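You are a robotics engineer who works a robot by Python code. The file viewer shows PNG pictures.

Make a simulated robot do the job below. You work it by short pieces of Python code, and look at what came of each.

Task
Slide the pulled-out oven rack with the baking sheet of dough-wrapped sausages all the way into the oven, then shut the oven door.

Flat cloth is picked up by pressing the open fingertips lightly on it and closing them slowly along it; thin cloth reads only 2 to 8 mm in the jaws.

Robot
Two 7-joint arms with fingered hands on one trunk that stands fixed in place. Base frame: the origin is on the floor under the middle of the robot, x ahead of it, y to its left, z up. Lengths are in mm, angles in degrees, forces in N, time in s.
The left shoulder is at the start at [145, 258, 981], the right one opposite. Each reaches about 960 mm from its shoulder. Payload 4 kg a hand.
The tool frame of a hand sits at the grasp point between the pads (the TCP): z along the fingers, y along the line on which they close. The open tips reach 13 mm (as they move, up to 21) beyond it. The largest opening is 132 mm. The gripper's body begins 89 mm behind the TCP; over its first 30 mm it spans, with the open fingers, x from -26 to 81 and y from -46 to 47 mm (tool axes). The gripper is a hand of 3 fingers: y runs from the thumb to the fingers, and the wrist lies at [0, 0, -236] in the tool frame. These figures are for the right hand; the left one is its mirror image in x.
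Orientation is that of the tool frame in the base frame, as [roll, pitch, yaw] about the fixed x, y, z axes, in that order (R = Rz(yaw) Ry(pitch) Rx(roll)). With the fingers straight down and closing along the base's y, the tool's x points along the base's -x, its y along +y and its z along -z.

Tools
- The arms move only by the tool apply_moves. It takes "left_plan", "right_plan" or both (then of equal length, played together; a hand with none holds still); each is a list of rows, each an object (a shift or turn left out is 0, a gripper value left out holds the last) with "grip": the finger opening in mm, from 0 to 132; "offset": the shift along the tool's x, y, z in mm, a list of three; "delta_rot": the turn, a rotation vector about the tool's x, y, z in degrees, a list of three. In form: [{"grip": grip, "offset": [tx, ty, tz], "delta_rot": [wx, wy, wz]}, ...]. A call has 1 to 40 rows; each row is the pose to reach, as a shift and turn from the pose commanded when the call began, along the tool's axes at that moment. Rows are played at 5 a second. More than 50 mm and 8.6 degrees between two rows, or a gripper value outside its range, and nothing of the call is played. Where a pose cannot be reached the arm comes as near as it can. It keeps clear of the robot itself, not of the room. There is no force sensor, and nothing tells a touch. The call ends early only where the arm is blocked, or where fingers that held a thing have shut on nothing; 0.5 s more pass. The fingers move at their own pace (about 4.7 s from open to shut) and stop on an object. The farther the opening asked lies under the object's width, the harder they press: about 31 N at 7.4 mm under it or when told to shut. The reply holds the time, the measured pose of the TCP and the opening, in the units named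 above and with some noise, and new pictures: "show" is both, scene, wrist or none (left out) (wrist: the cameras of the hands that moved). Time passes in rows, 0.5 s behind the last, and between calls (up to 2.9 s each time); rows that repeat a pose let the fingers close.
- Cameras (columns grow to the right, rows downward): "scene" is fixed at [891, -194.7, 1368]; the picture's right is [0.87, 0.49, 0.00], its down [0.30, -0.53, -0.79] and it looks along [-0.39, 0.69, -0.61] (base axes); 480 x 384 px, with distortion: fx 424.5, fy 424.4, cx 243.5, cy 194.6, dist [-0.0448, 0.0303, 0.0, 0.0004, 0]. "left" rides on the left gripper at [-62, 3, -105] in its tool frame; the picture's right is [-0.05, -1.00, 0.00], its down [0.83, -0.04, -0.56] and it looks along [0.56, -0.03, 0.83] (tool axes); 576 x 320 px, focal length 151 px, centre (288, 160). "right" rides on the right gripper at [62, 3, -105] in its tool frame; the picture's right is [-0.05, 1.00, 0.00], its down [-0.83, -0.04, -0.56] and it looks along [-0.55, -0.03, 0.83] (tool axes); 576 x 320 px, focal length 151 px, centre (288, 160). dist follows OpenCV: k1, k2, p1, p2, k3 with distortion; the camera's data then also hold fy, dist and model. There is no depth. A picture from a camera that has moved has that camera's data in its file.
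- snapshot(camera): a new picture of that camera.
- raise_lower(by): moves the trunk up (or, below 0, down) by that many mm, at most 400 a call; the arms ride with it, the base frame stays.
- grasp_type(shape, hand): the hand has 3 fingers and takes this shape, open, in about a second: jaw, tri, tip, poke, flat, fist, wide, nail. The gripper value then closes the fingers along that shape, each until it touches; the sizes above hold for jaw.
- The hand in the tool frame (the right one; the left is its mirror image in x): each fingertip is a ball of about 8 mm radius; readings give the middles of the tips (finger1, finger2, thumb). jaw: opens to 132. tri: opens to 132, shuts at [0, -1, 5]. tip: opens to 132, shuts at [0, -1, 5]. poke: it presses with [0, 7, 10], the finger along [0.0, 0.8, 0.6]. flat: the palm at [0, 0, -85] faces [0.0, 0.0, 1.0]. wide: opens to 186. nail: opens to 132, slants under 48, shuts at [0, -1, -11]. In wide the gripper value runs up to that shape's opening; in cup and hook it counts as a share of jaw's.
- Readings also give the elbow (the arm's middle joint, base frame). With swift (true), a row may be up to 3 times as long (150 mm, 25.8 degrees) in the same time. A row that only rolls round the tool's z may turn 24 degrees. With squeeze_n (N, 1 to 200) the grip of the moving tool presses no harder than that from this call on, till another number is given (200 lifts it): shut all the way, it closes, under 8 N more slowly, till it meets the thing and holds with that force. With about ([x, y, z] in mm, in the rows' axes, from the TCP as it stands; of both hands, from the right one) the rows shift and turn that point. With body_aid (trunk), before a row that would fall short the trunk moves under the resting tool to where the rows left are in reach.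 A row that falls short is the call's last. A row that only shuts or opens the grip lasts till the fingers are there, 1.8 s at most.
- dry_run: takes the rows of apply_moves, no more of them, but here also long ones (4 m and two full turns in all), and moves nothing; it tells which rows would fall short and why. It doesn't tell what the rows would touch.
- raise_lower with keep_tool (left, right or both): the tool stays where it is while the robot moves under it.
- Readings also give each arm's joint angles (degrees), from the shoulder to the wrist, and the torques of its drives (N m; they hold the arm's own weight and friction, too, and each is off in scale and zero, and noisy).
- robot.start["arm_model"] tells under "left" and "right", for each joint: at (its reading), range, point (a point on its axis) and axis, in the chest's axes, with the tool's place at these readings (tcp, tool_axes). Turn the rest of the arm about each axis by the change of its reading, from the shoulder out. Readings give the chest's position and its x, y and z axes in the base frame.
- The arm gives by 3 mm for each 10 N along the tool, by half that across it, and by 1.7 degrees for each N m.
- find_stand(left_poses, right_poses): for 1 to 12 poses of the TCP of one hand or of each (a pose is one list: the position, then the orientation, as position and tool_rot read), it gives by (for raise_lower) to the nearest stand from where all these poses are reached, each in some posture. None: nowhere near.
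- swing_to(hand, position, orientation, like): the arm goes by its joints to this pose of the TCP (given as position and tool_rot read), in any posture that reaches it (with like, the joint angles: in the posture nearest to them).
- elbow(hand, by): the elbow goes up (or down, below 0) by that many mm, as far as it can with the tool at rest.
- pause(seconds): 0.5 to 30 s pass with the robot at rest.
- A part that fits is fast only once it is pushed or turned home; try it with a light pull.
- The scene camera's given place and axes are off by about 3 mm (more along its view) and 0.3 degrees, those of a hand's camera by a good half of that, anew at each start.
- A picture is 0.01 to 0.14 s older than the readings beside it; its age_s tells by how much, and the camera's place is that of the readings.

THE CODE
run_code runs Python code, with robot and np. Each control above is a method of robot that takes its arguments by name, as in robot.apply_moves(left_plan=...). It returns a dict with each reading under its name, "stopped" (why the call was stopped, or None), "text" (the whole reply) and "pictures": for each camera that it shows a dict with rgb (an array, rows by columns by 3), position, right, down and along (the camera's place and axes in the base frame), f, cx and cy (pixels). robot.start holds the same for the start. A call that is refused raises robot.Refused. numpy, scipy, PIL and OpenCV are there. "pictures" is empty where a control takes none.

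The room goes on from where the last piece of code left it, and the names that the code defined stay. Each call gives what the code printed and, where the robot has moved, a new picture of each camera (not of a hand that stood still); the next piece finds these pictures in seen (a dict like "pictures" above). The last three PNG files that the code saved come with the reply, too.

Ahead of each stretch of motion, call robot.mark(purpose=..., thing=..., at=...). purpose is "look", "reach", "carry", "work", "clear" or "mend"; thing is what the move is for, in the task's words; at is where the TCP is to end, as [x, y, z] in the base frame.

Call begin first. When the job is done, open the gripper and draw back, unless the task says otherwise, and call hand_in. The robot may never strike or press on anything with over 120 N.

Request:
begin()

```text
The code runs in /workdir/runs/start0.
clock: 0.0
left_position: [397.6, 512.4, 978.3]
left_tool_rot: [-180.0, 0.1, -179.9]
left_gripper_width: 131.9
left_shape: jaw
left_fingertips: [[-12.2, 74.7, 5.4], [11.1, 74.1, 5.5], [0.2, -74.5, 4.4]]
left_joint angles: [62.0, 138.1, -31.7, 109.7, -50.6, 91.4, -98.2]
left_joint torques: [0.34, 12.58, 7.61, -6.68, 1.01, 0.09, -0.15]
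left_elbow: [21.6, 497.9, 1190.2]
right_position: [558.1, 85.2, 932.0]
right_tool_rot: [-179.8, -0.1, -179.9]
right_gripper_width: 131.8
right_shape: jaw
right_fingertips: [[12.2, 73.8, 5.4], [-11.5, 73.8, 5.0], [0.6, -75.4, 4.3]]
right_joint angles: [116.6, 5.0, -64.3, 97.8, 96.1, -115.3, 4.6]
right_joint torques: [21.84, 0.91, 8.79, 0.03, -0.74, 0.03, -0.04]
right_elbow: [487.6, -257.2, 1013.0]
trunk travel left (down, up): [-53.0, 409.0]
chest position: [113.3, 1.8, 996.8]
chest axes: [[0.9094, -0.0005, -0.4159], [-0.0004, 1.0, -0.0021], [0.4159, 0.0021, 0.9094]]
at 0 s; pictures: scene, right, left
```

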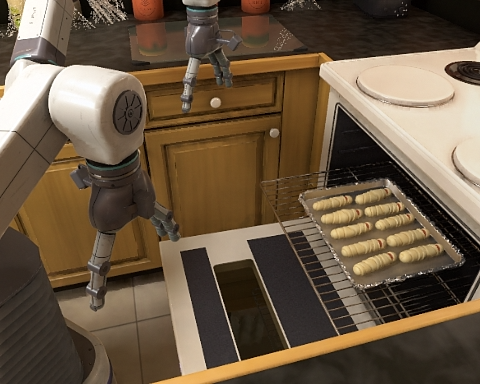

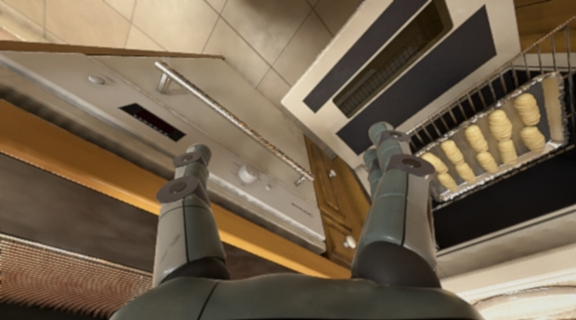

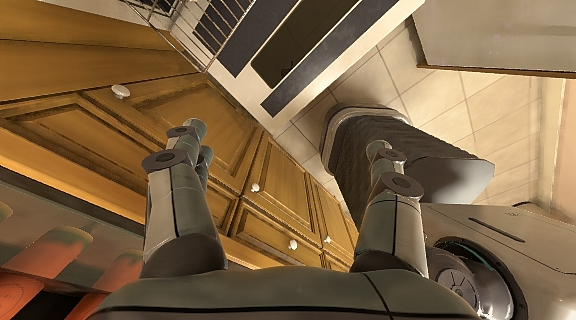

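```python
import numpy as np, cv2, json
from PIL import Image
S=robot.start
print(S.keys())
for k,p in S['pictures'].items():
    print(k,{a:(b if a!='rgb' else b.shape) for a,b in p.items()})
    Image.fromarray(p['rgb']).resize((p['rgb'].shape[1]*3,p['rgb'].shape[0]*3),Image.LANCZOS).save(f'{k}0.png')
print(json.dumps(S['arm_model'],default=lambda o:np.array(o).tolist()))
print(S['text'])
```

```text
dict_keys(['stopped', 'text', 'clock', 'left_position', 'left_tool_rot', 'left_gripper_width', 'left_shape', 'left_fingertips', 'left_joint angles', 'left_joint torques', 'left_elbow', 'right_position', 'right_tool_rot', 'right_gripper_width', 'right_shape', 'right_fingertips', 'right_joint angles', 'right_joint torques', 'right_elbow', 'trunk travel left (down, up)', 'chest position', 'chest axes', 'pictures', 'arm_model'])
scene {'position': array([ 891. , -194.7, 1368. ]), 'right': array([0.8698, 0.4934, 0.    ]), 'down': array([ 0.3006, -0.53  , -0.793 ]), 'along': array([-0.3912,  0.6897, -0.6093]), 'f': 424.5, 'cx': 243.5, 'cy': 194.6, 'fy': 424.4, 'dist': array([-0.0448,  0.0303,  0.    ,  0.0004,  0.    ]), 'model': 'radial', 'age_s': 0.061, 'rgb': (384, 480, 3)}
right {'position': array([ 497.4,   88.8, 1035. ]), 'right': array([ 0.0511,  0.9987, -0.002 ]), 'down': array([ 0.8308, -0.0415,  0.5549]), 'along': array([ 0.5541, -0.03  , -0.8319]), 'f': 151.1, 'cx': 288.0, 'cy': 160.0, 'age_s': 0.052, 'rgb': (320, 576, 3)}
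left {'position': array([ 459.4,  516. , 1085.2]), 'right': array([ 5.370e-02, -9.986e-01, -5.000e-04]), 'down': array([-0.8298, -0.0449,  0.5563]), 'along': array([-0.5554, -0.0295, -0.8311]), 'f': 151.1, 'cx': 288.0, 'cy': 160.0, 'age_s': 0.049, 'rgb': (320, 576, 3)}
{"left": {"at": [62.02, 138.05, -31.75, 109.73, -50.56, 91.44, -98.15], "range": [[-66.0, 170.0], [-23.0, 147.0], [-147.0, 147.0], [2.0, 144.0], [-164.0, 164.0], [-115.0, 115.0], [-172.0, 172.0]], "point": [[34.5, 182.6, -0.3], [34.5, 256.1, -0.1], [-32.7, 324.1, 35.2], [-167.2, 495.0, 136.2], [-73.5, 536.0, 205.1], [159.7, 507.6, 319.9], [182.8, 507.8, 270.0]], "axis": [[0.0009, -1.0, -0.0019], [0.4645, -0.0013, 0.8856], [0.6592, -0.6672, -0.3468], [0.2584, 0.6341, -0.7288], [-0.8873, -0.1426, -0.4387], [-0.131, 0.9898, -0.0569], [-0.4199, -0.0034, 0.9076]], "slides": [false, false, false, false, false, false, false], "tcp": [258.9, 508.4, 105.4], "tool_axes": [[-0.9076, -0.0009, -0.4199], [-0.0023, 1.0, 0.0027], [0.4199, 0.0034, -0.9076]]}, "right": {"at": [116.62, 4.98, -64.26, 97.79, 96.07, -115.31, 4.63], "range": [[-66.0, 170.0], [-23.0, 147.0], [-147.0, 147.0], [2.0, 144.0], [-164.0, 164.0], [-115.0, 115.0], [-172.0, 172.0]], "point": [[34.8, -186.7, -1.0], [34.9, -260.2, -1.1], [125.4, -269.1, 44.8], [332.6, -261.5, 165.4], [330.4, -153.2, 224.1], [326.8, 80.0, 342.3], [349.9, 80.2, 292.4]], "axis": [[0.0009, -1.0, -0.0019], [0.4527, 0.0021, -0.8917], [0.8884, -0.0869, 0.4508], [-0.441, -0.4346, 0.7853], [-0.2469, 0.8999, 0.3594], [0.9047, 0.0812, 0.4183], [0.4195, 0.0026, -0.9078]], "slides": [false, false, false, false, false, false, false], "tcp": [425.9, 80.6, 127.8], "tool_axes": [[-0.9078, -0.0005, -0.4195], [-0.0015, 1.0, 0.0022], [0.4195, 0.0026, -0.9078]]}}
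clock: 0.0
left_position: [397.6, 512.4, 978.3]
left_tool_rot: [-180.0, 0.1, -179.9]
left_gripper_width: 131.9
left_shape: jaw
left_fingertips: [[-12.2, 74.7, 5.4], [11.1, 74.1, 5.5], [0.2, -74.5, 4.4]]
left_joint angles: [62.0, 138.1, -31.7, 109.7, -50.6, 91.4, -98.2]
left_joint torques: [0.34, 12.58, 7.61, -6.68, 1.01, 0.09, -0.15]
left_elbow: [21.6, 497.9, 1190.2]
right_position: [558.1, 85.2, 932.0]
right_tool_rot: [-179.8, -0.1, -179.9]
right_gripper_width: 131.8
right_shape: jaw
right_fingertips: [[12.2, 73.8, 5.4], [-11.5, 73.8, 5.0], [0.6, -75.4, 4.3]]
right_joint angles: [116.6, 5.0, -64.3, 97.8, 96.1, -115.3, 4.6]
right_joint torques: [21.84, 0.91, 8.79, 0.03, -0.74, 0.03, -0.04]
right_elbow: [487.6, -257.2, 1013.0]
trunk travel left (down, up): [-53.0, 409.0]
chest position: [113.3, 1.8, 996.8]
chest axes: [[0.9094, -0.0005, -0.4159], [-0.0004, 1.0, -0.0021], [0.4159, 0.0021, 0.9094]]
at 0 s; pictures: scene0.png, right0.png, left0.png
```

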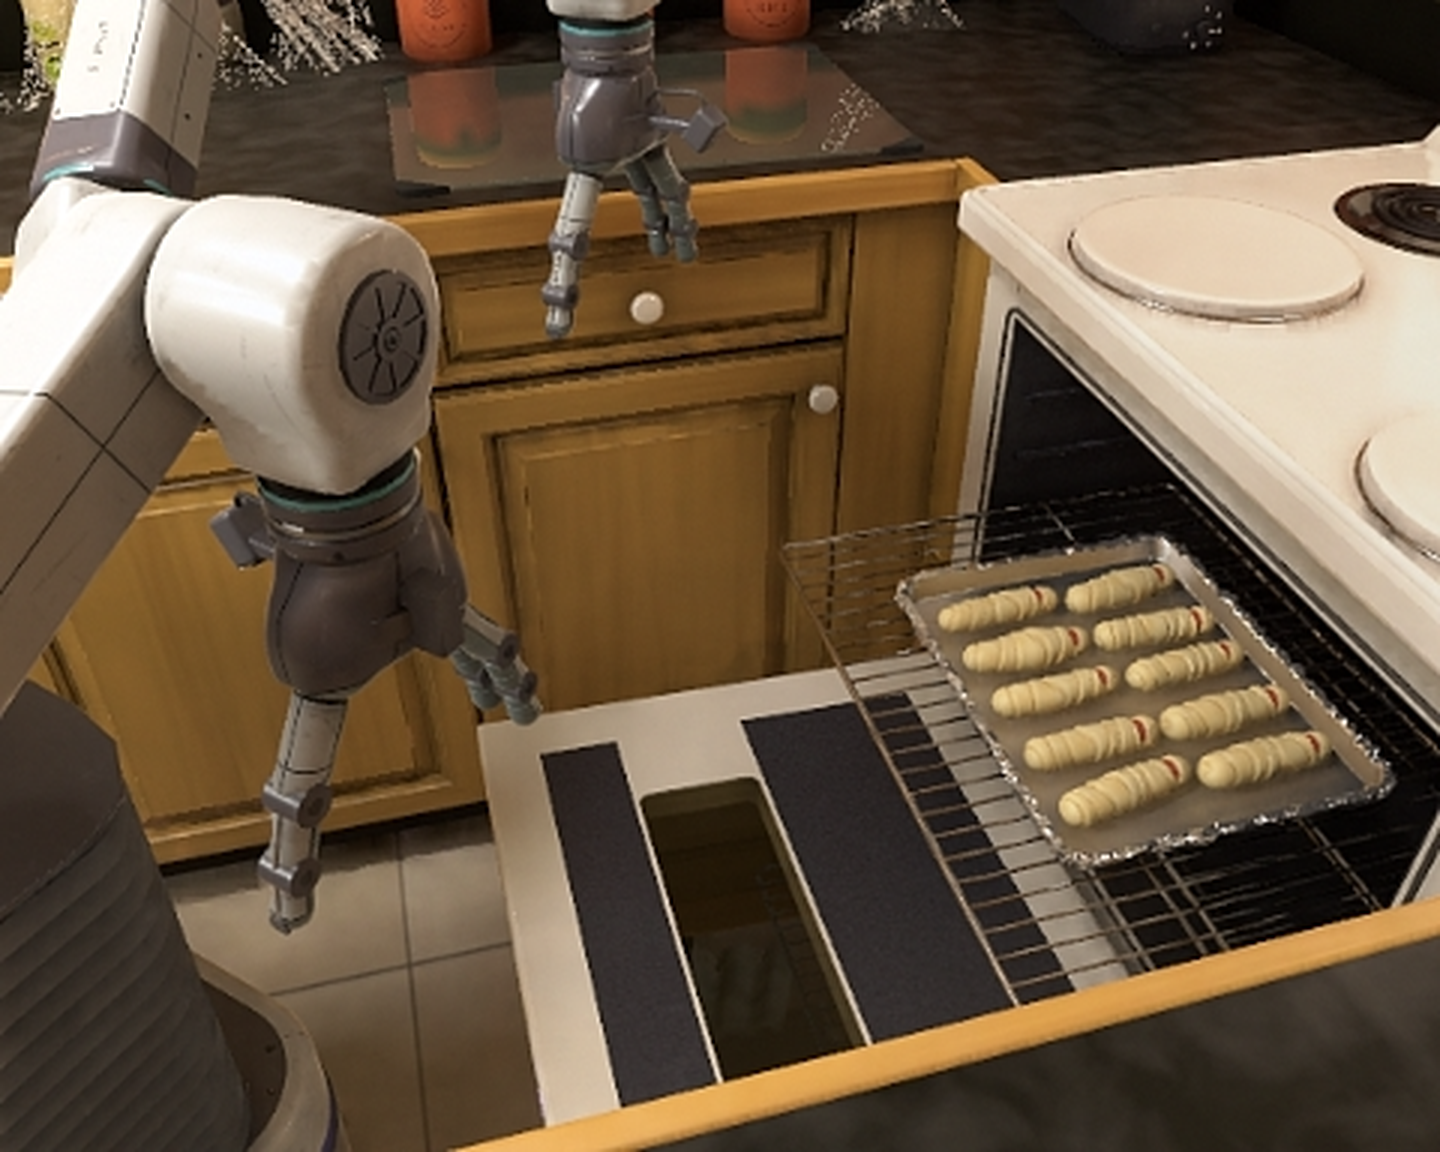

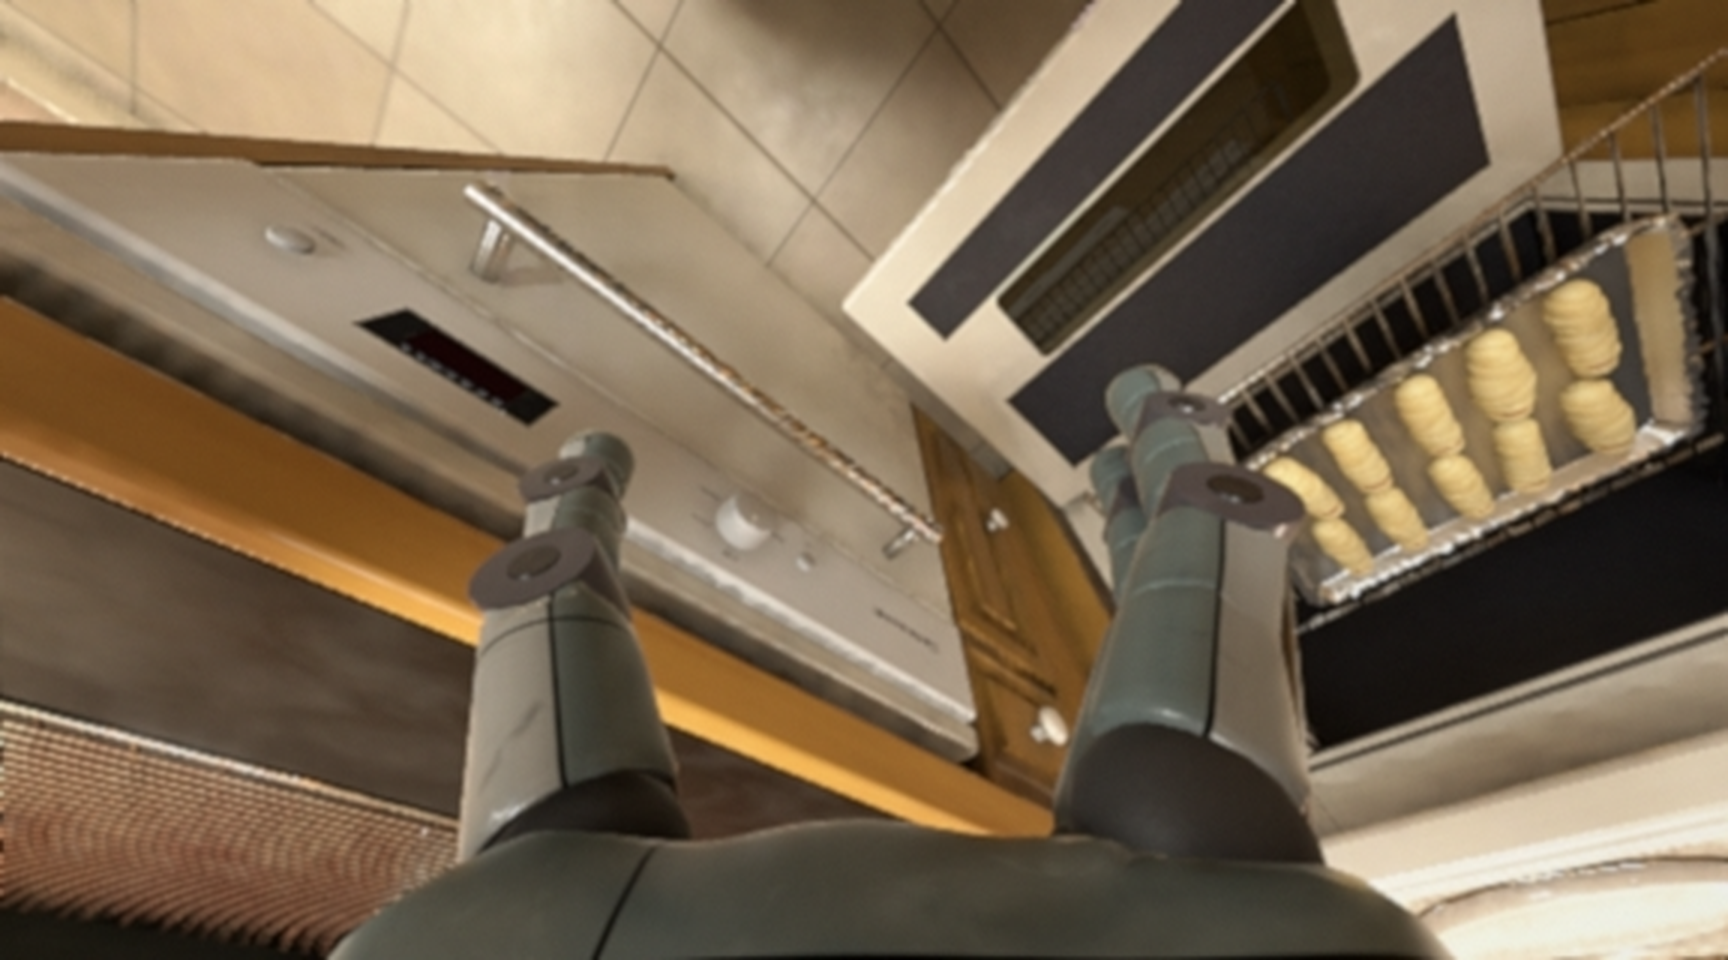

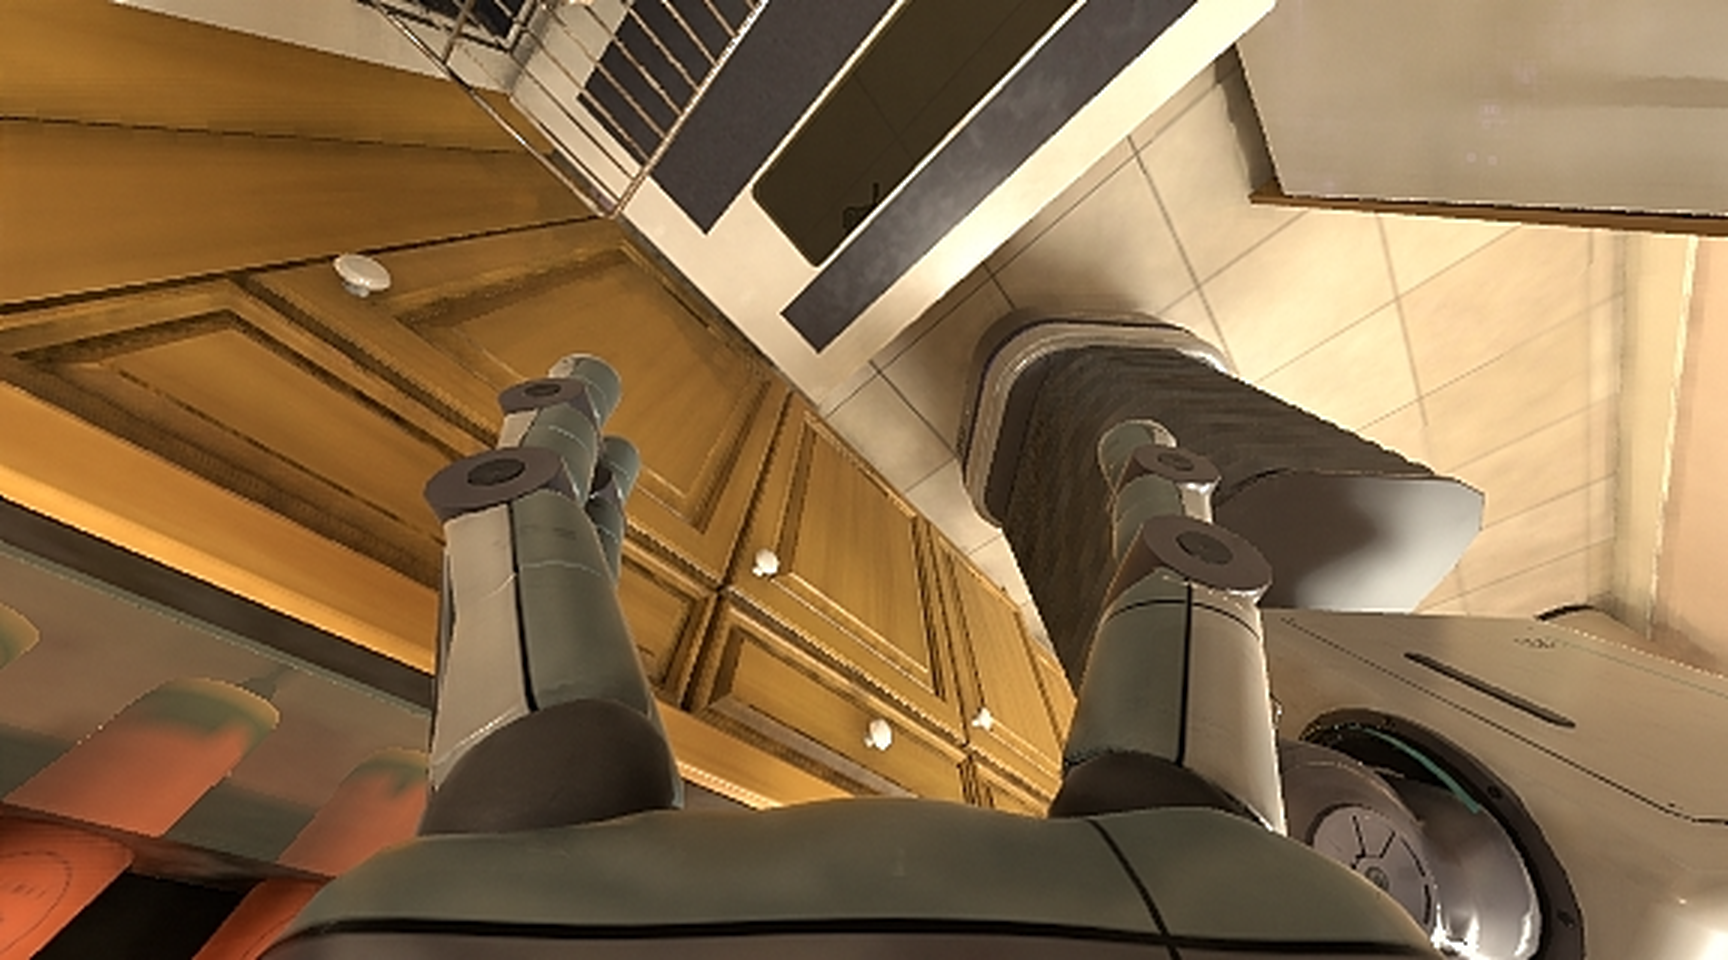

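```python
from scipy.spatial.transform import Rotation as Rot
np.set_printoptions(precision=1,suppress=True,linewidth=150)
def ray(p,uv):
    K=np.array([[p['f'],0,p['cx']],[0,p.get('fy',p['f']),p['cy']],[0,0,1.]])
    d=np.array(p.get('dist',np.zeros(5)),float)
    x,y=cv2.undistortPoints(np.array([[uv]],float),K,d)[0,0]
    v=x*np.array(p['right'])+y*np.array(p['down'])+np.array(p['along'])
    return np.array(p['position'],float),v/np.linalg.norm(v)
def proj(p,P):
    P=np.atleast_2d(np.array(P,float))-np.array(p['position'])
    c=np.stack([P@p['right'],P@p['down'],P@p['along']],1)
    K=np.array([[p['f'],0,p['cx']],[0,p.get('fy',p['f']),p['cy']],[0,0,1.]])
    d=np.array(p.get('dist',np.zeros(5)),float)
    uv=cv2.projectPoints(c,np.zeros(3),np.zeros(3),K,d)[0][:,0]
    uv[c[:,2]<5]=np.nan
    return uv
def tri(obs):
    A=np.zeros((3,3));b=np.zeros(3);rs=[]
    for p,uv in obs:
        o,v=ray(p,uv);M=np.eye(3)-np.outer(v,v);w=(p['f']/150.)**2*0+1
        A+=w*M;b+=w*M@o;rs.append((o,v))
    X=np.linalg.solve(A,b)
    return X,[round(float(np.linalg.norm(np.cross(X-o,v))),1) for o,v in rs]
def onz(p,uv,z):
    o,v=ray(p,uv);return o+v*(z-o[2])/v[2]
P0=S['pictures'];sc,L0,R0=P0['scene'],P0['left'],P0['right']
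t3=lambda u,v:((u+.5)/3-.5,(v+.5)/3-.5)
F={'ob1':[(sc,t3(541,755)),(L0,t3(820,353))],
'ob2':[(sc,t3(617,742)),(L0,t3(781,313))],
'ib1':[(sc,t3(741,720)),(L0,t3(708,234)),(R0,t3(1455,13))],
'ib2':[(sc,t3(906,691)),(L0,t3(578,97)),(R0,t3(1490,162))],
'doorL':[(sc,t3(478,727)),(L0,t3(812,402))],
'doorR':[(R0,t3(844,305)),(L0,t3(1275,5))],
'rackL':[(sc,t3(783,547)),(L0,t3(612,215))],
'knob':[(sc,t3(823,398)),(L0,t3(361,272))],
'dwcorner':[(R0,t3(672,175)),(L0,t3(1252,198))],
}
for k,o in F.items(): print(k,*tri(o))
def crop(p,box,s,name):
    im=Image.fromarray(p['rgb']).crop(box);im=im.resize((im.width*s,im.height*s),Image.BICUBIC);im.save(name)
crop(sc,(240,40,480,350),5,'a.png')
crop(L0,(100,0,440,170),5,'b.png')
crop(R0,(260,0,576,300),5,'c.png')
```

```text
ob1 [215.7 575.  358.3] [3.8, 3.8]
ob2 [275.5 635.6 356.4] [3.0, 3.0]
ib1 [379.2 734.4 351. ] [5.4, 2.5, 6.0]
ib2 [520.7 879.6 341.9] [6.8, 3.9, 8.1]
doorL [117.1 589.6 340. ] [7.4, 7.4]
doorR [650.8  48.8 338.3] [0.9, 0.9]
rackL [419.  743.3 610.5] [0.0, 0.0]
knob [372.9 923.  682.7] [0.8, 0.8]
dwcorner [ 469.9 -286.2  -22.5] [2.5, 2.5]
at 0 s; pictures: a.png, b.png, c.png
```

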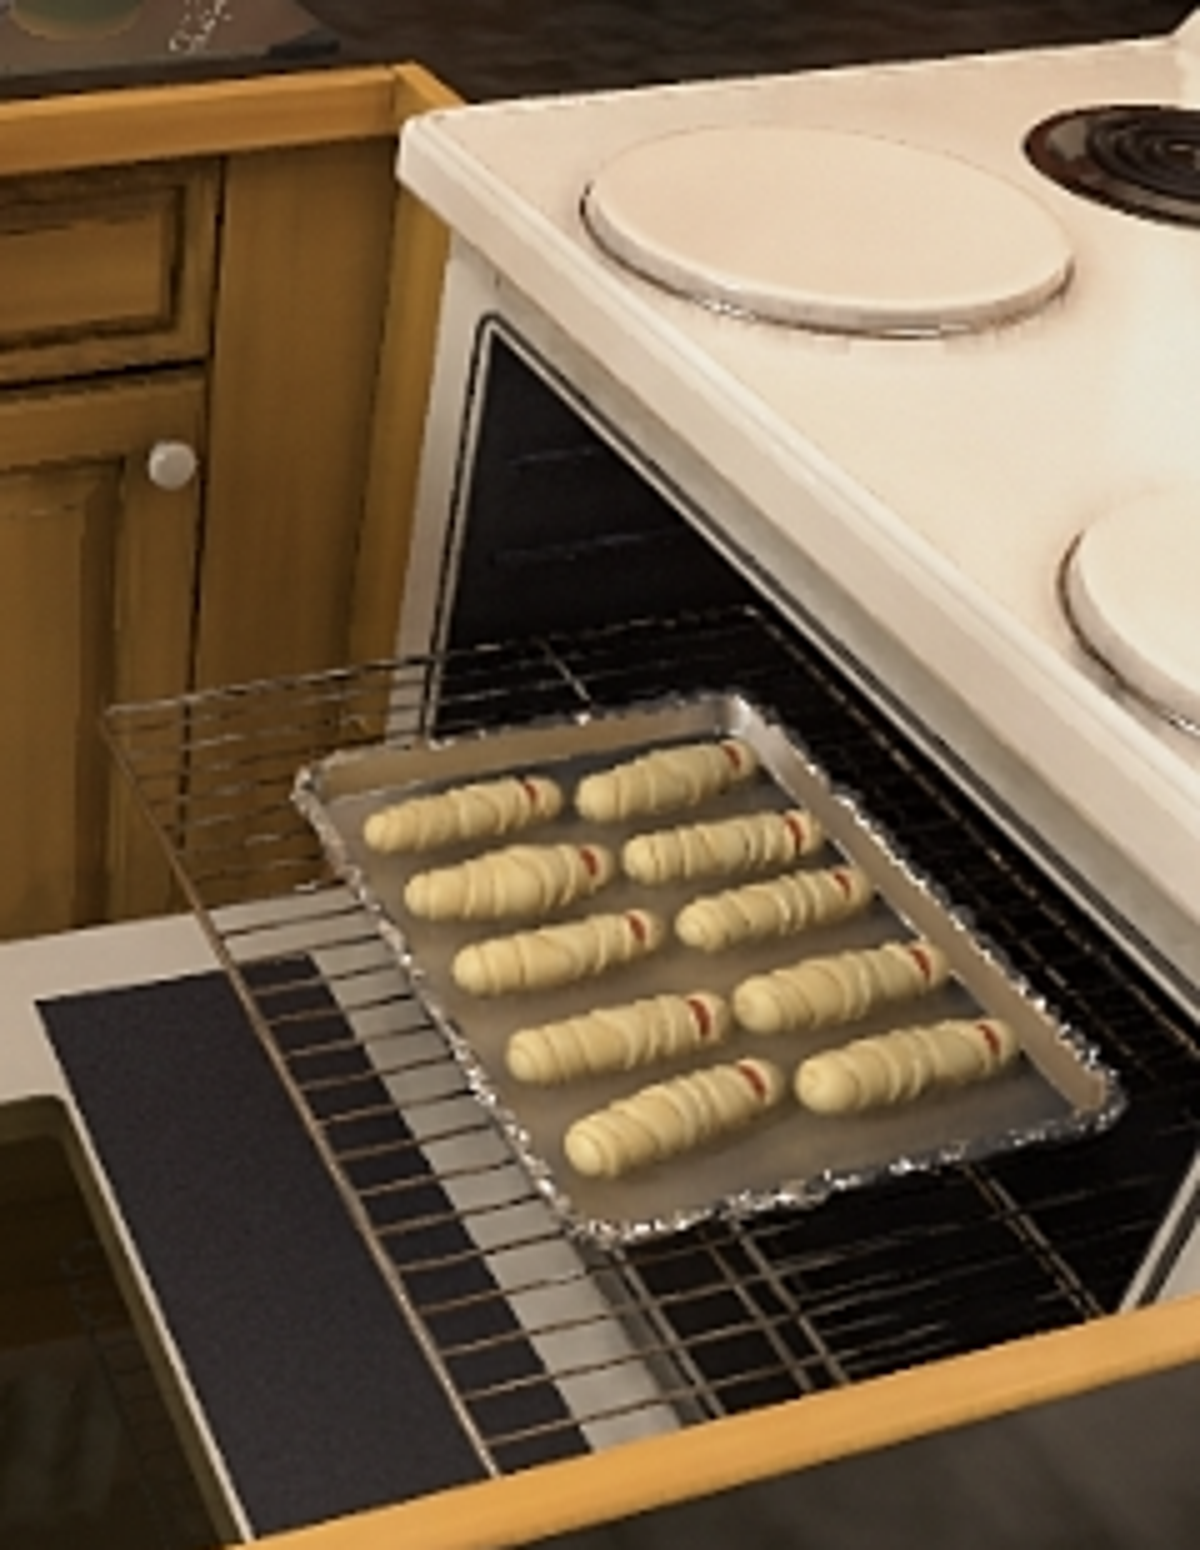

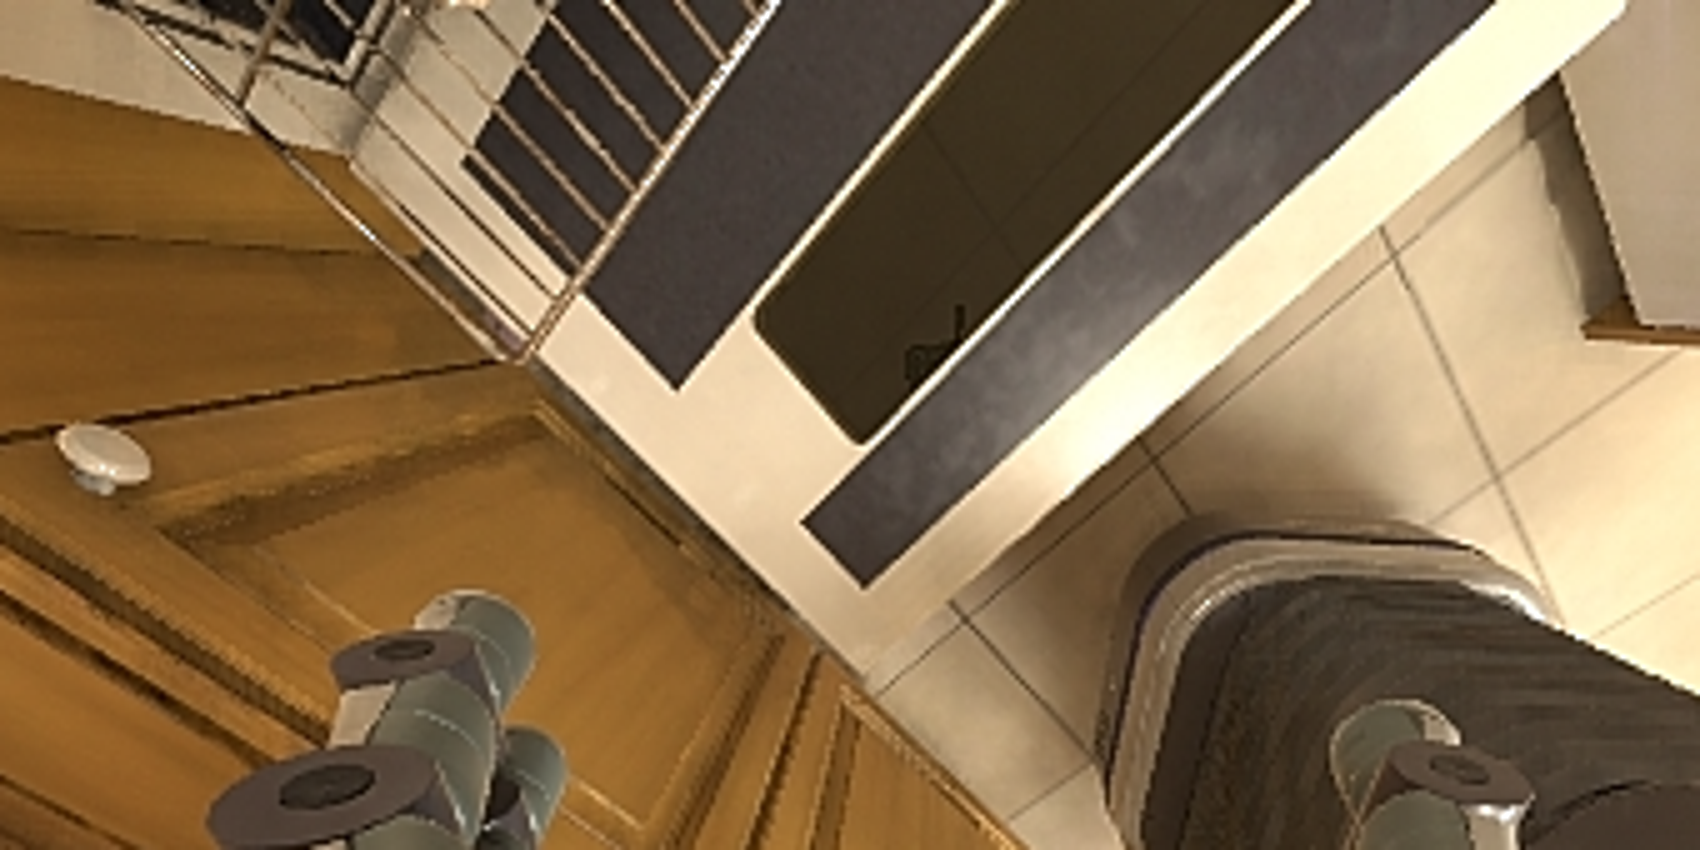

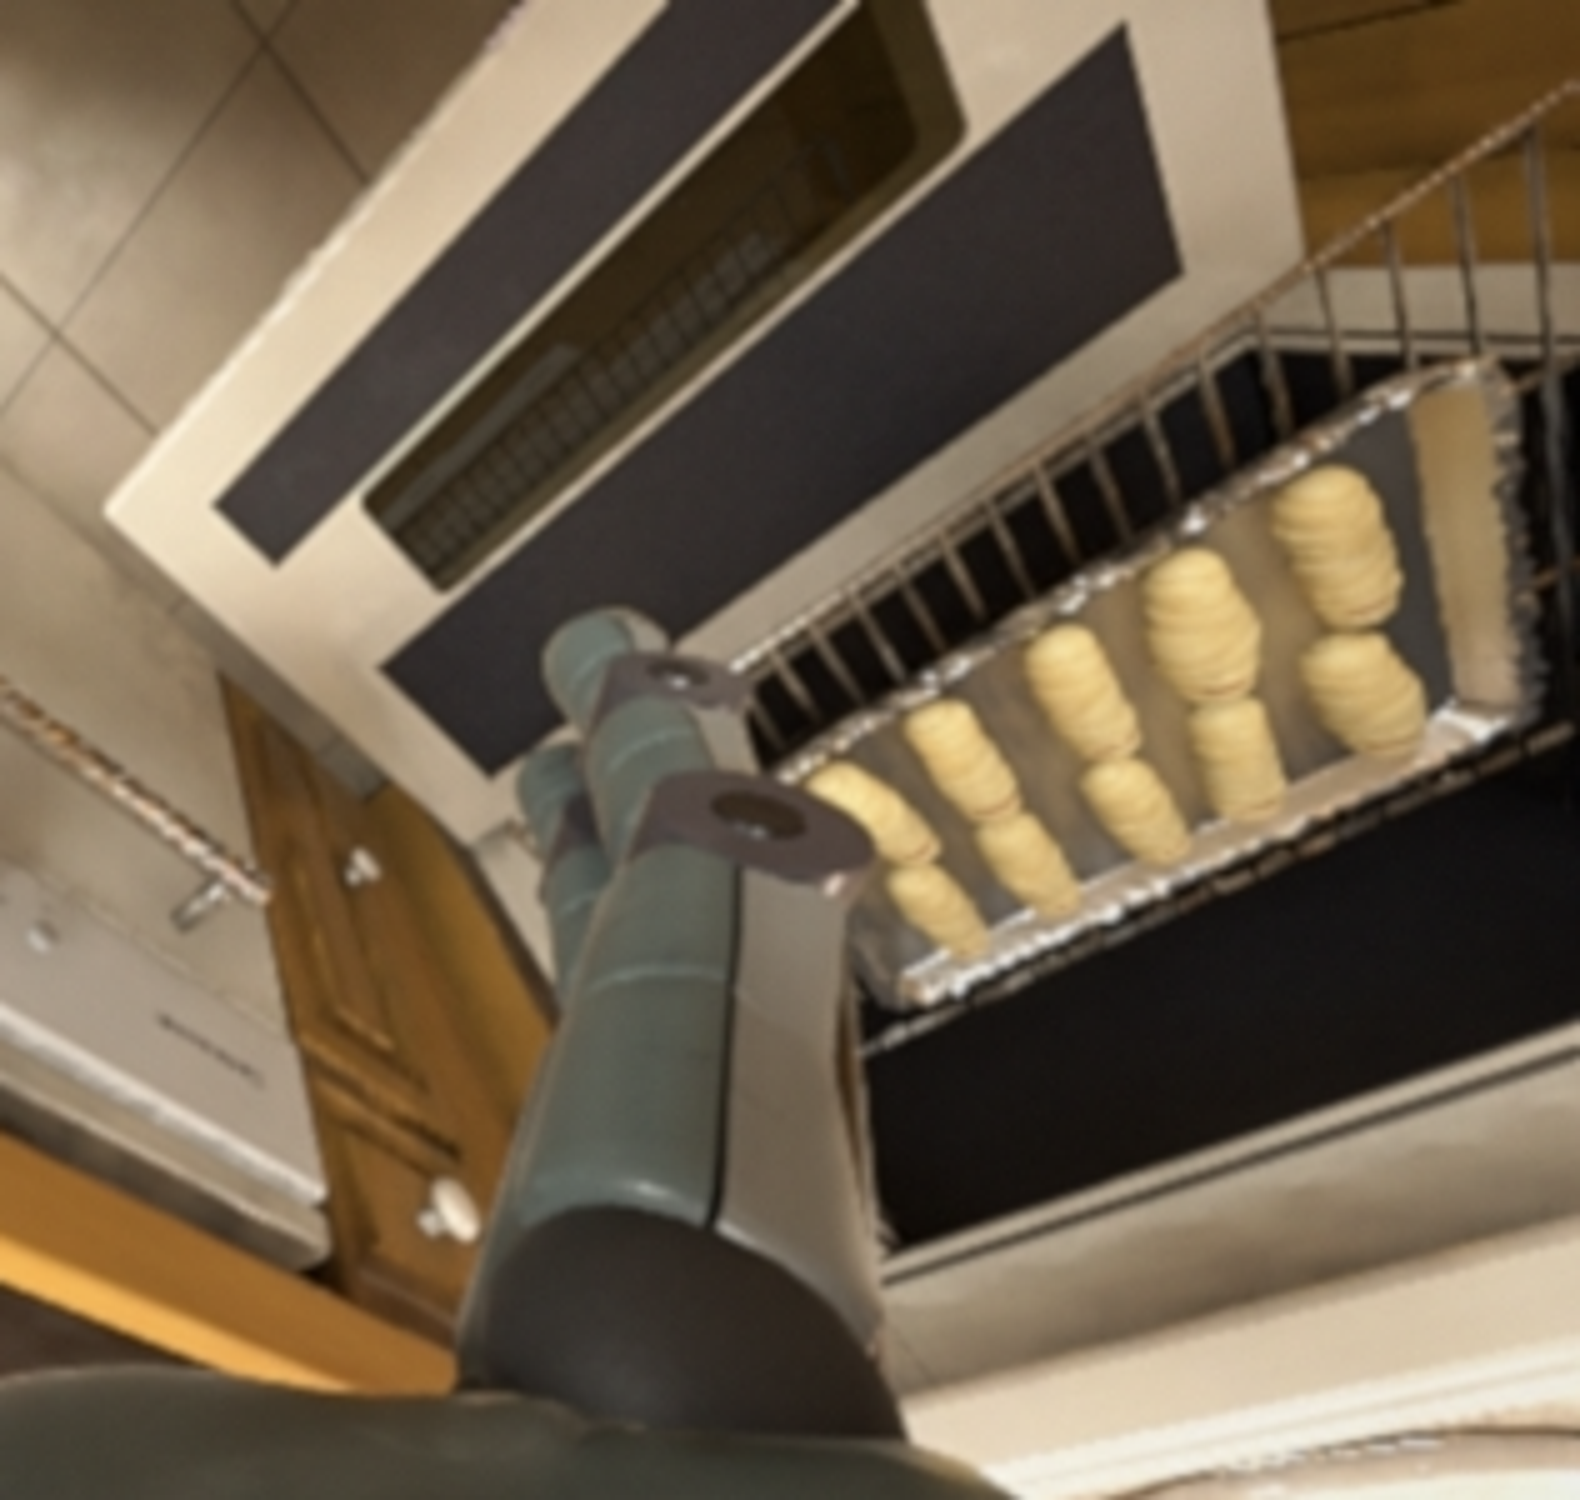

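```python
def snap(cam,n=4):
    ims=[]
    for i in range(n):
        r=robot.snapshot(camera=cam);p=r['pictures'][cam];ims.append(p['rgb'].astype(float))
    p=dict(p);p['rgb']=np.clip(np.mean(ims,0),0,255).astype(np.uint8);return p
sc=snap('scene');L0=snap('left');R0=snap('right')
for p in (sc,L0,R0): print({a:(b if a!='rgb' else b.shape) for a,b in p.items()})
from PIL import ImageDraw
def crop(p,box,s,name,gamma=1.0,grid=10,pts=None,lines=None):
    a=(255*(p['rgb']/255.)**gamma).astype(np.uint8)
    im=Image.fromarray(a).crop(box);im=im.resize((im.width*s,im.height*s),Image.BICUBIC)
    d=ImageDraw.Draw(im)
    T=lambda u,v:((u-box[0]+.5)*s,(v-box[1]+.5)*s)
    if grid:
        for u in range((box[0]//grid+1)*grid,box[2],grid):
            x=T(u,0)[0];d.line([x,0,x,8],fill='cyan');d.text((x-8,9),str(u),fill='cyan')
            for v in range((box[1]//grid+1)*grid,box[3],grid):
                x,y=T(u,v);d.point([(x,y),(x+1,y),(x,y+1),(x-1,y),(x,y-1)],fill='cyan')
        for v in range((box[1]//grid+1)*grid,box[3],grid):
            y=T(0,v)[1];d.line([0,y,8,y],fill='cyan');d.text((10,y-5),str(v),fill='cyan')
    if lines:
        for A,B,c in lines:
            uv=proj(p,np.linspace(A,B,60))
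            for a_,b_ in zip(uv[:-1:1],uv[1::1]):
                if np.all(np.isfinite(a_)) and np.all(np.isfinite(b_)) and np.abs(a_).max()<2000: d.line([T(*a_),T(*b_)],fill=c)
    if pts is not None:
        for q in proj(p,pts):
            if np.all(np.isfinite(q)):
                x,y=T(*q);d.ellipse([x-3,y-3,x+3,y+3],outline='red')
    im.save(name)
crop(sc,(250,40,400,250),7,'a.png',0.7)
crop(L0,(110,0,300,150),8,'b.png',0.8)
crop(R0,(270,0,576,280),5,'c.png',0.8)
```

```text
{'position': array([ 891. , -194.7, 1368. ]), 'right': array([0.9, 0.5, 0. ]), 'down': array([ 0.3, -0.5, -0.8]), 'along': array([-0.4,  0.7, -0.6]), 'f': 424.5, 'cx': 243.5, 'cy': 194.6, 'fy': 424.4, 'dist': array([-0.,  0.,  0.,  0.,  0.]), 'model': 'radial', 'age_s': 0.061, 'rgb': (384, 480, 3)}
{'position': array([ 459.4,  516. , 1085.2]), 'right': array([ 0.1, -1. , -0. ]), 'down': array([-0.8, -0. ,  0.6]), 'along': array([-0.6, -0. , -0.8]), 'f': 151.1, 'cx': 288.0, 'cy': 160.0, 'age_s': 0.049, 'rgb': (320, 576, 3)}
{'position': array([ 497.4,   88.8, 1035. ]), 'right': array([ 0.1,  1. , -0. ]), 'down': array([ 0.8, -0. ,  0.6]), 'along': array([ 0.6, -0. , -0.8]), 'f': 151.1, 'cx': 288.0, 'cy': 160.0, 'age_s': 0.052, 'rgb': (320, 576, 3)}
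at 0 s; pictures: a.png, b.png, c.png
```

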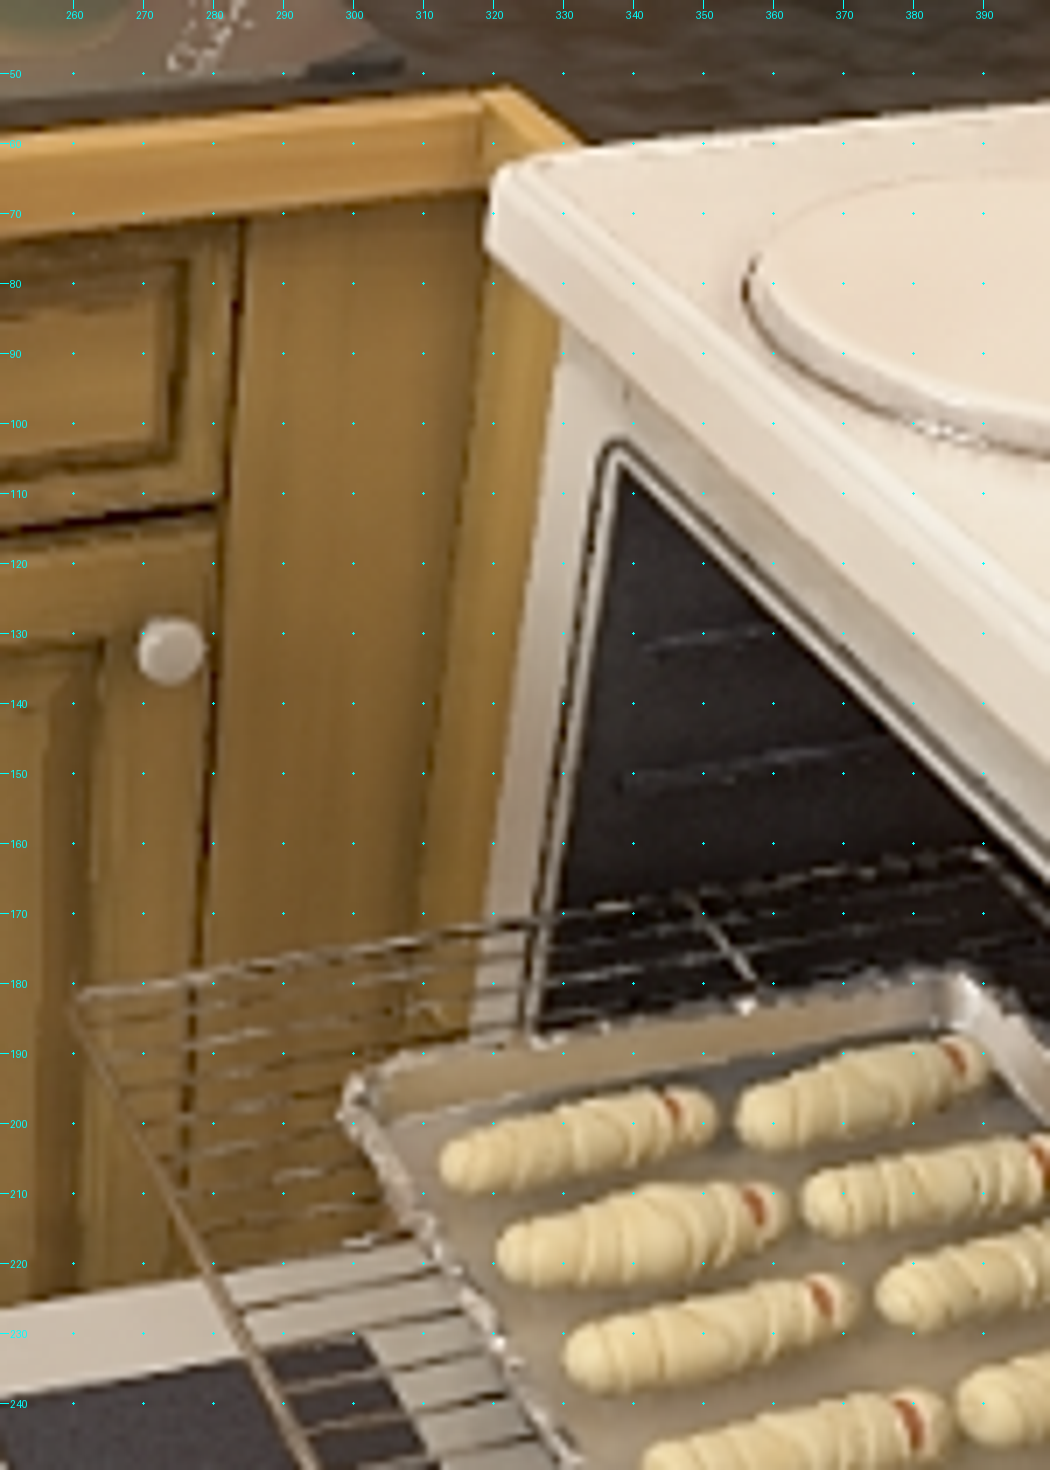

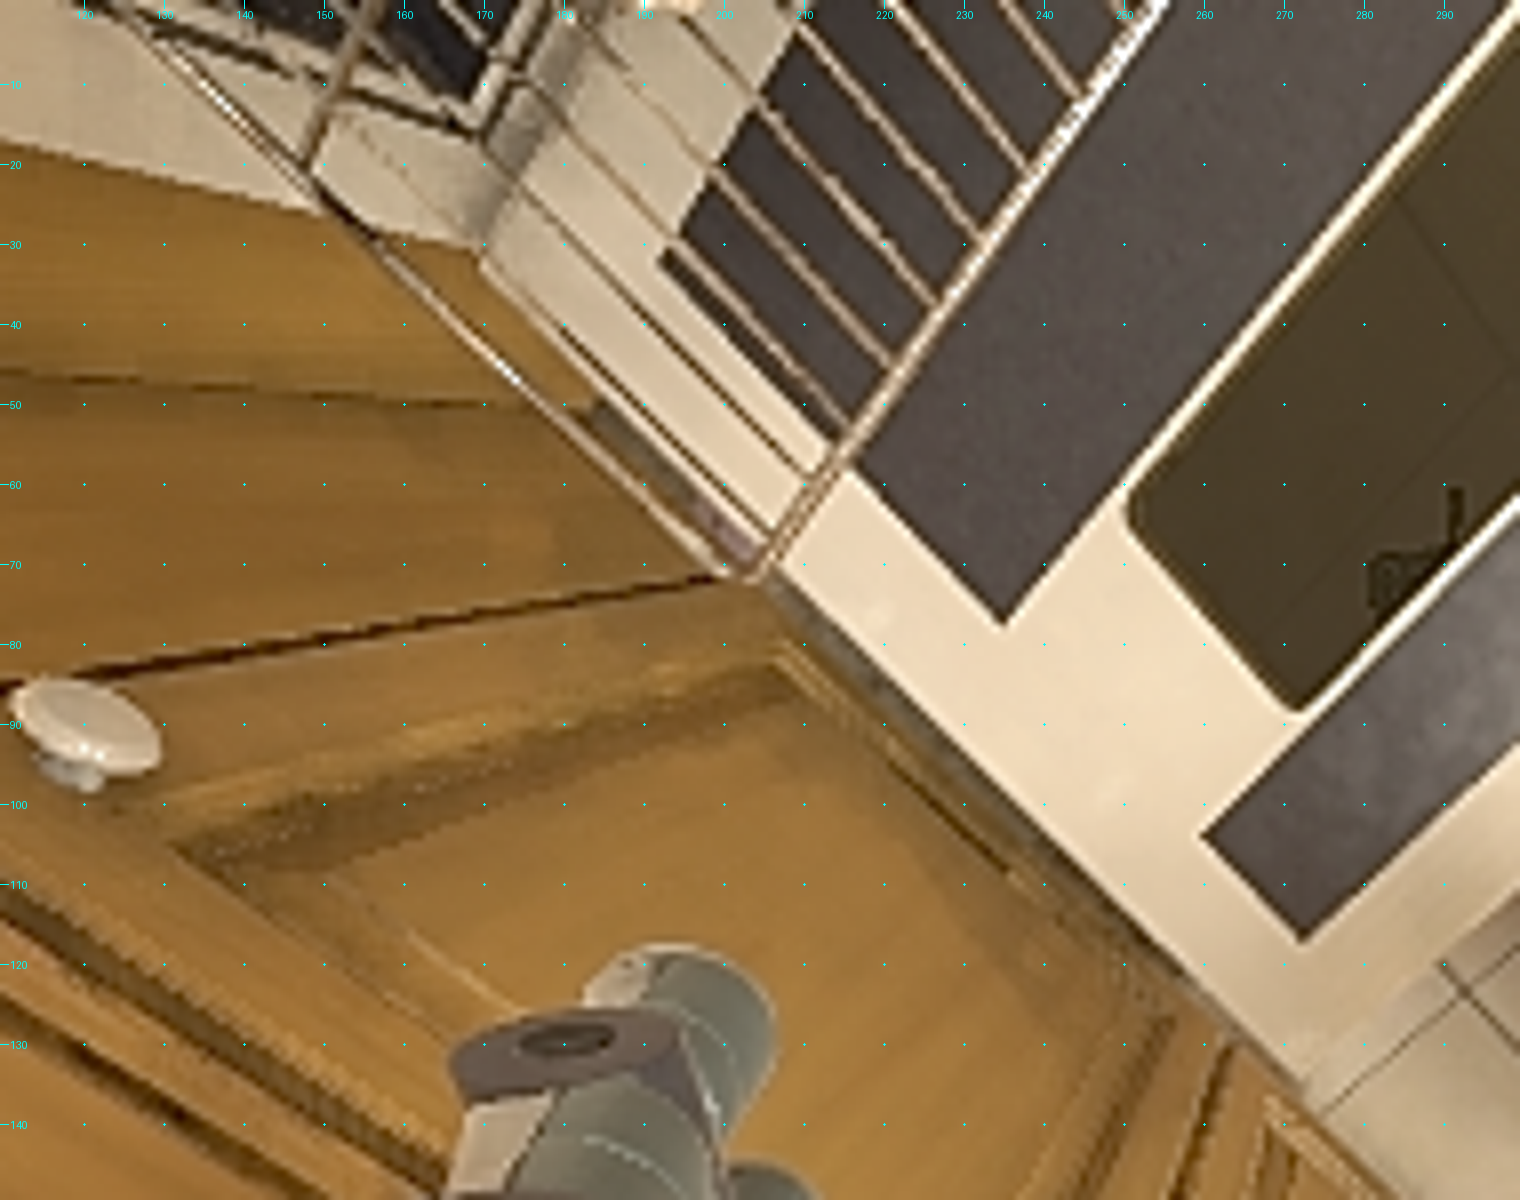

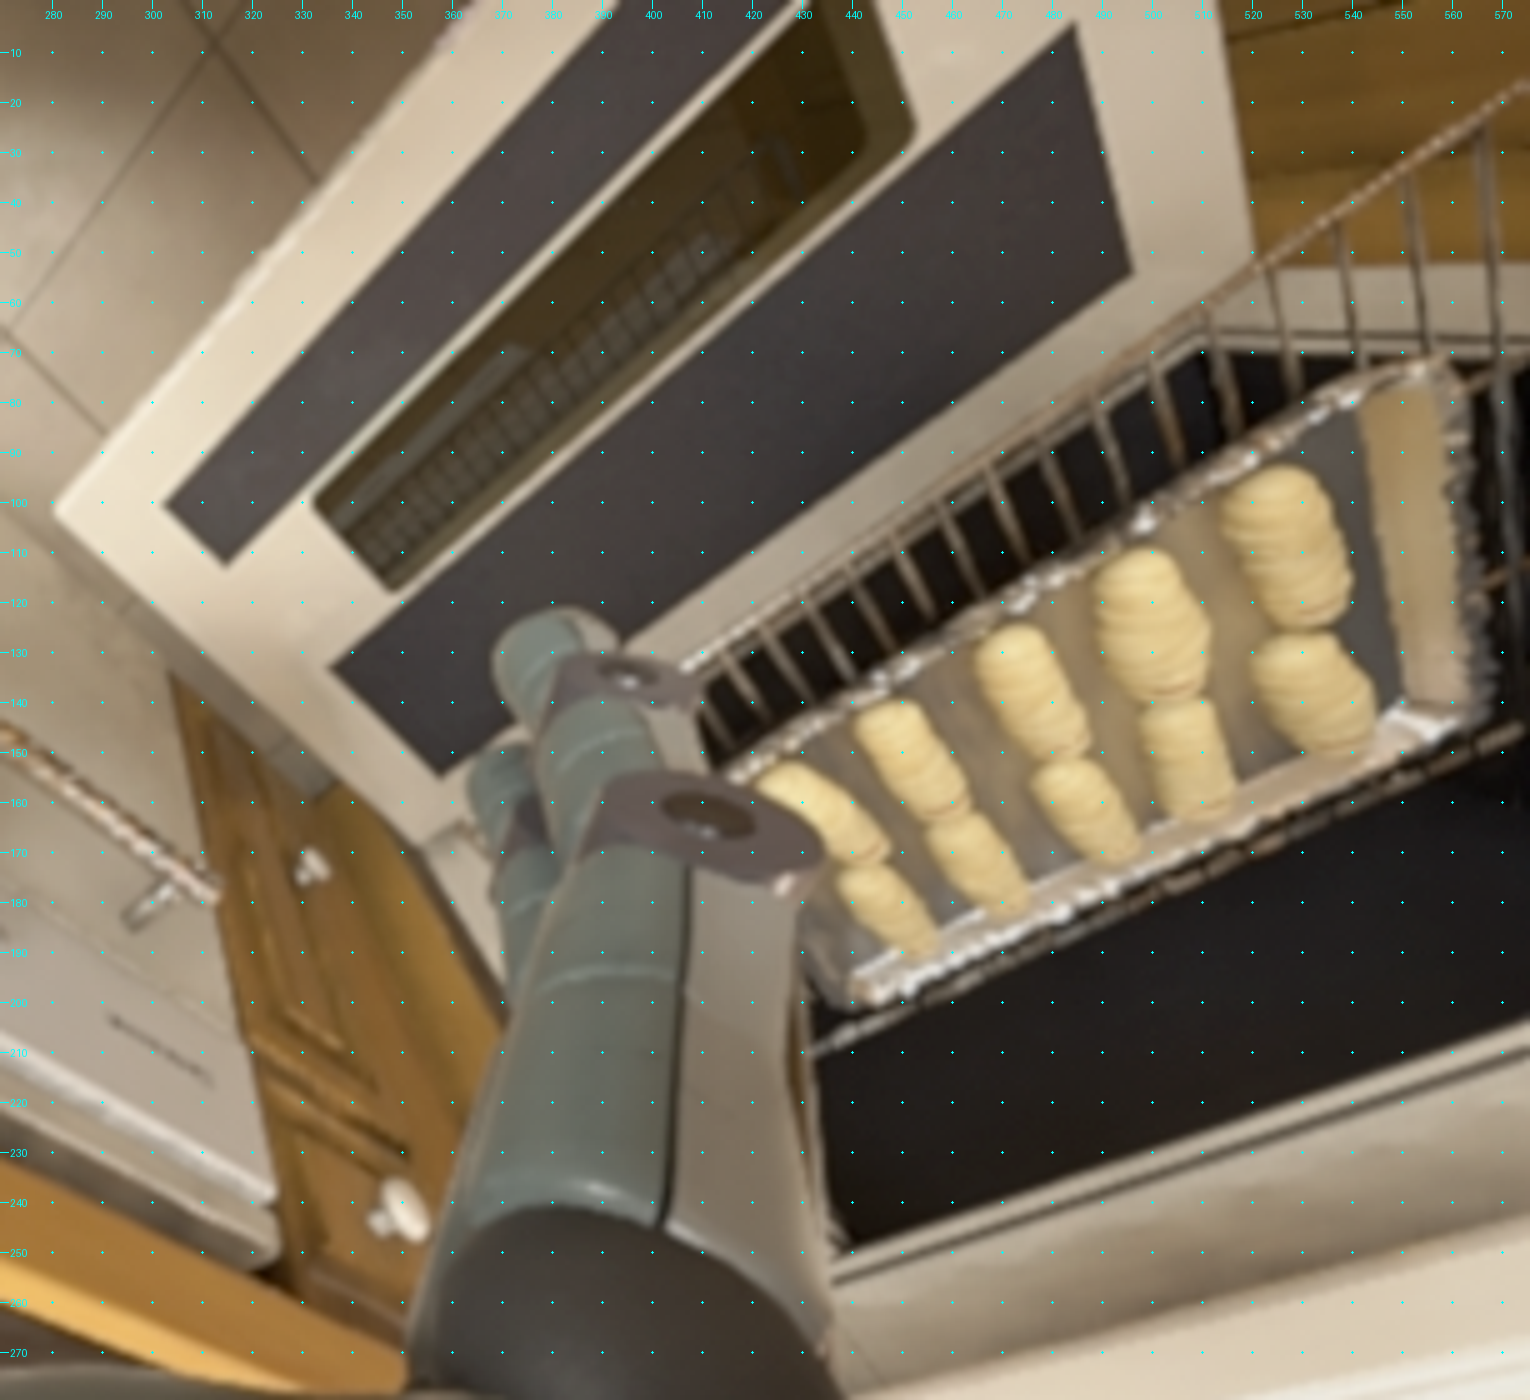

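```python
crop(sc,(140,210,400,384),6,'a.png',0.7)
crop(sc,(330,150,480,350),7,'b.png',0.55)
crop(L0,(260,0,576,220),5,'c.png',1.2)
```

```text
at 0 s; pictures: a.png, b.png, c.png
```

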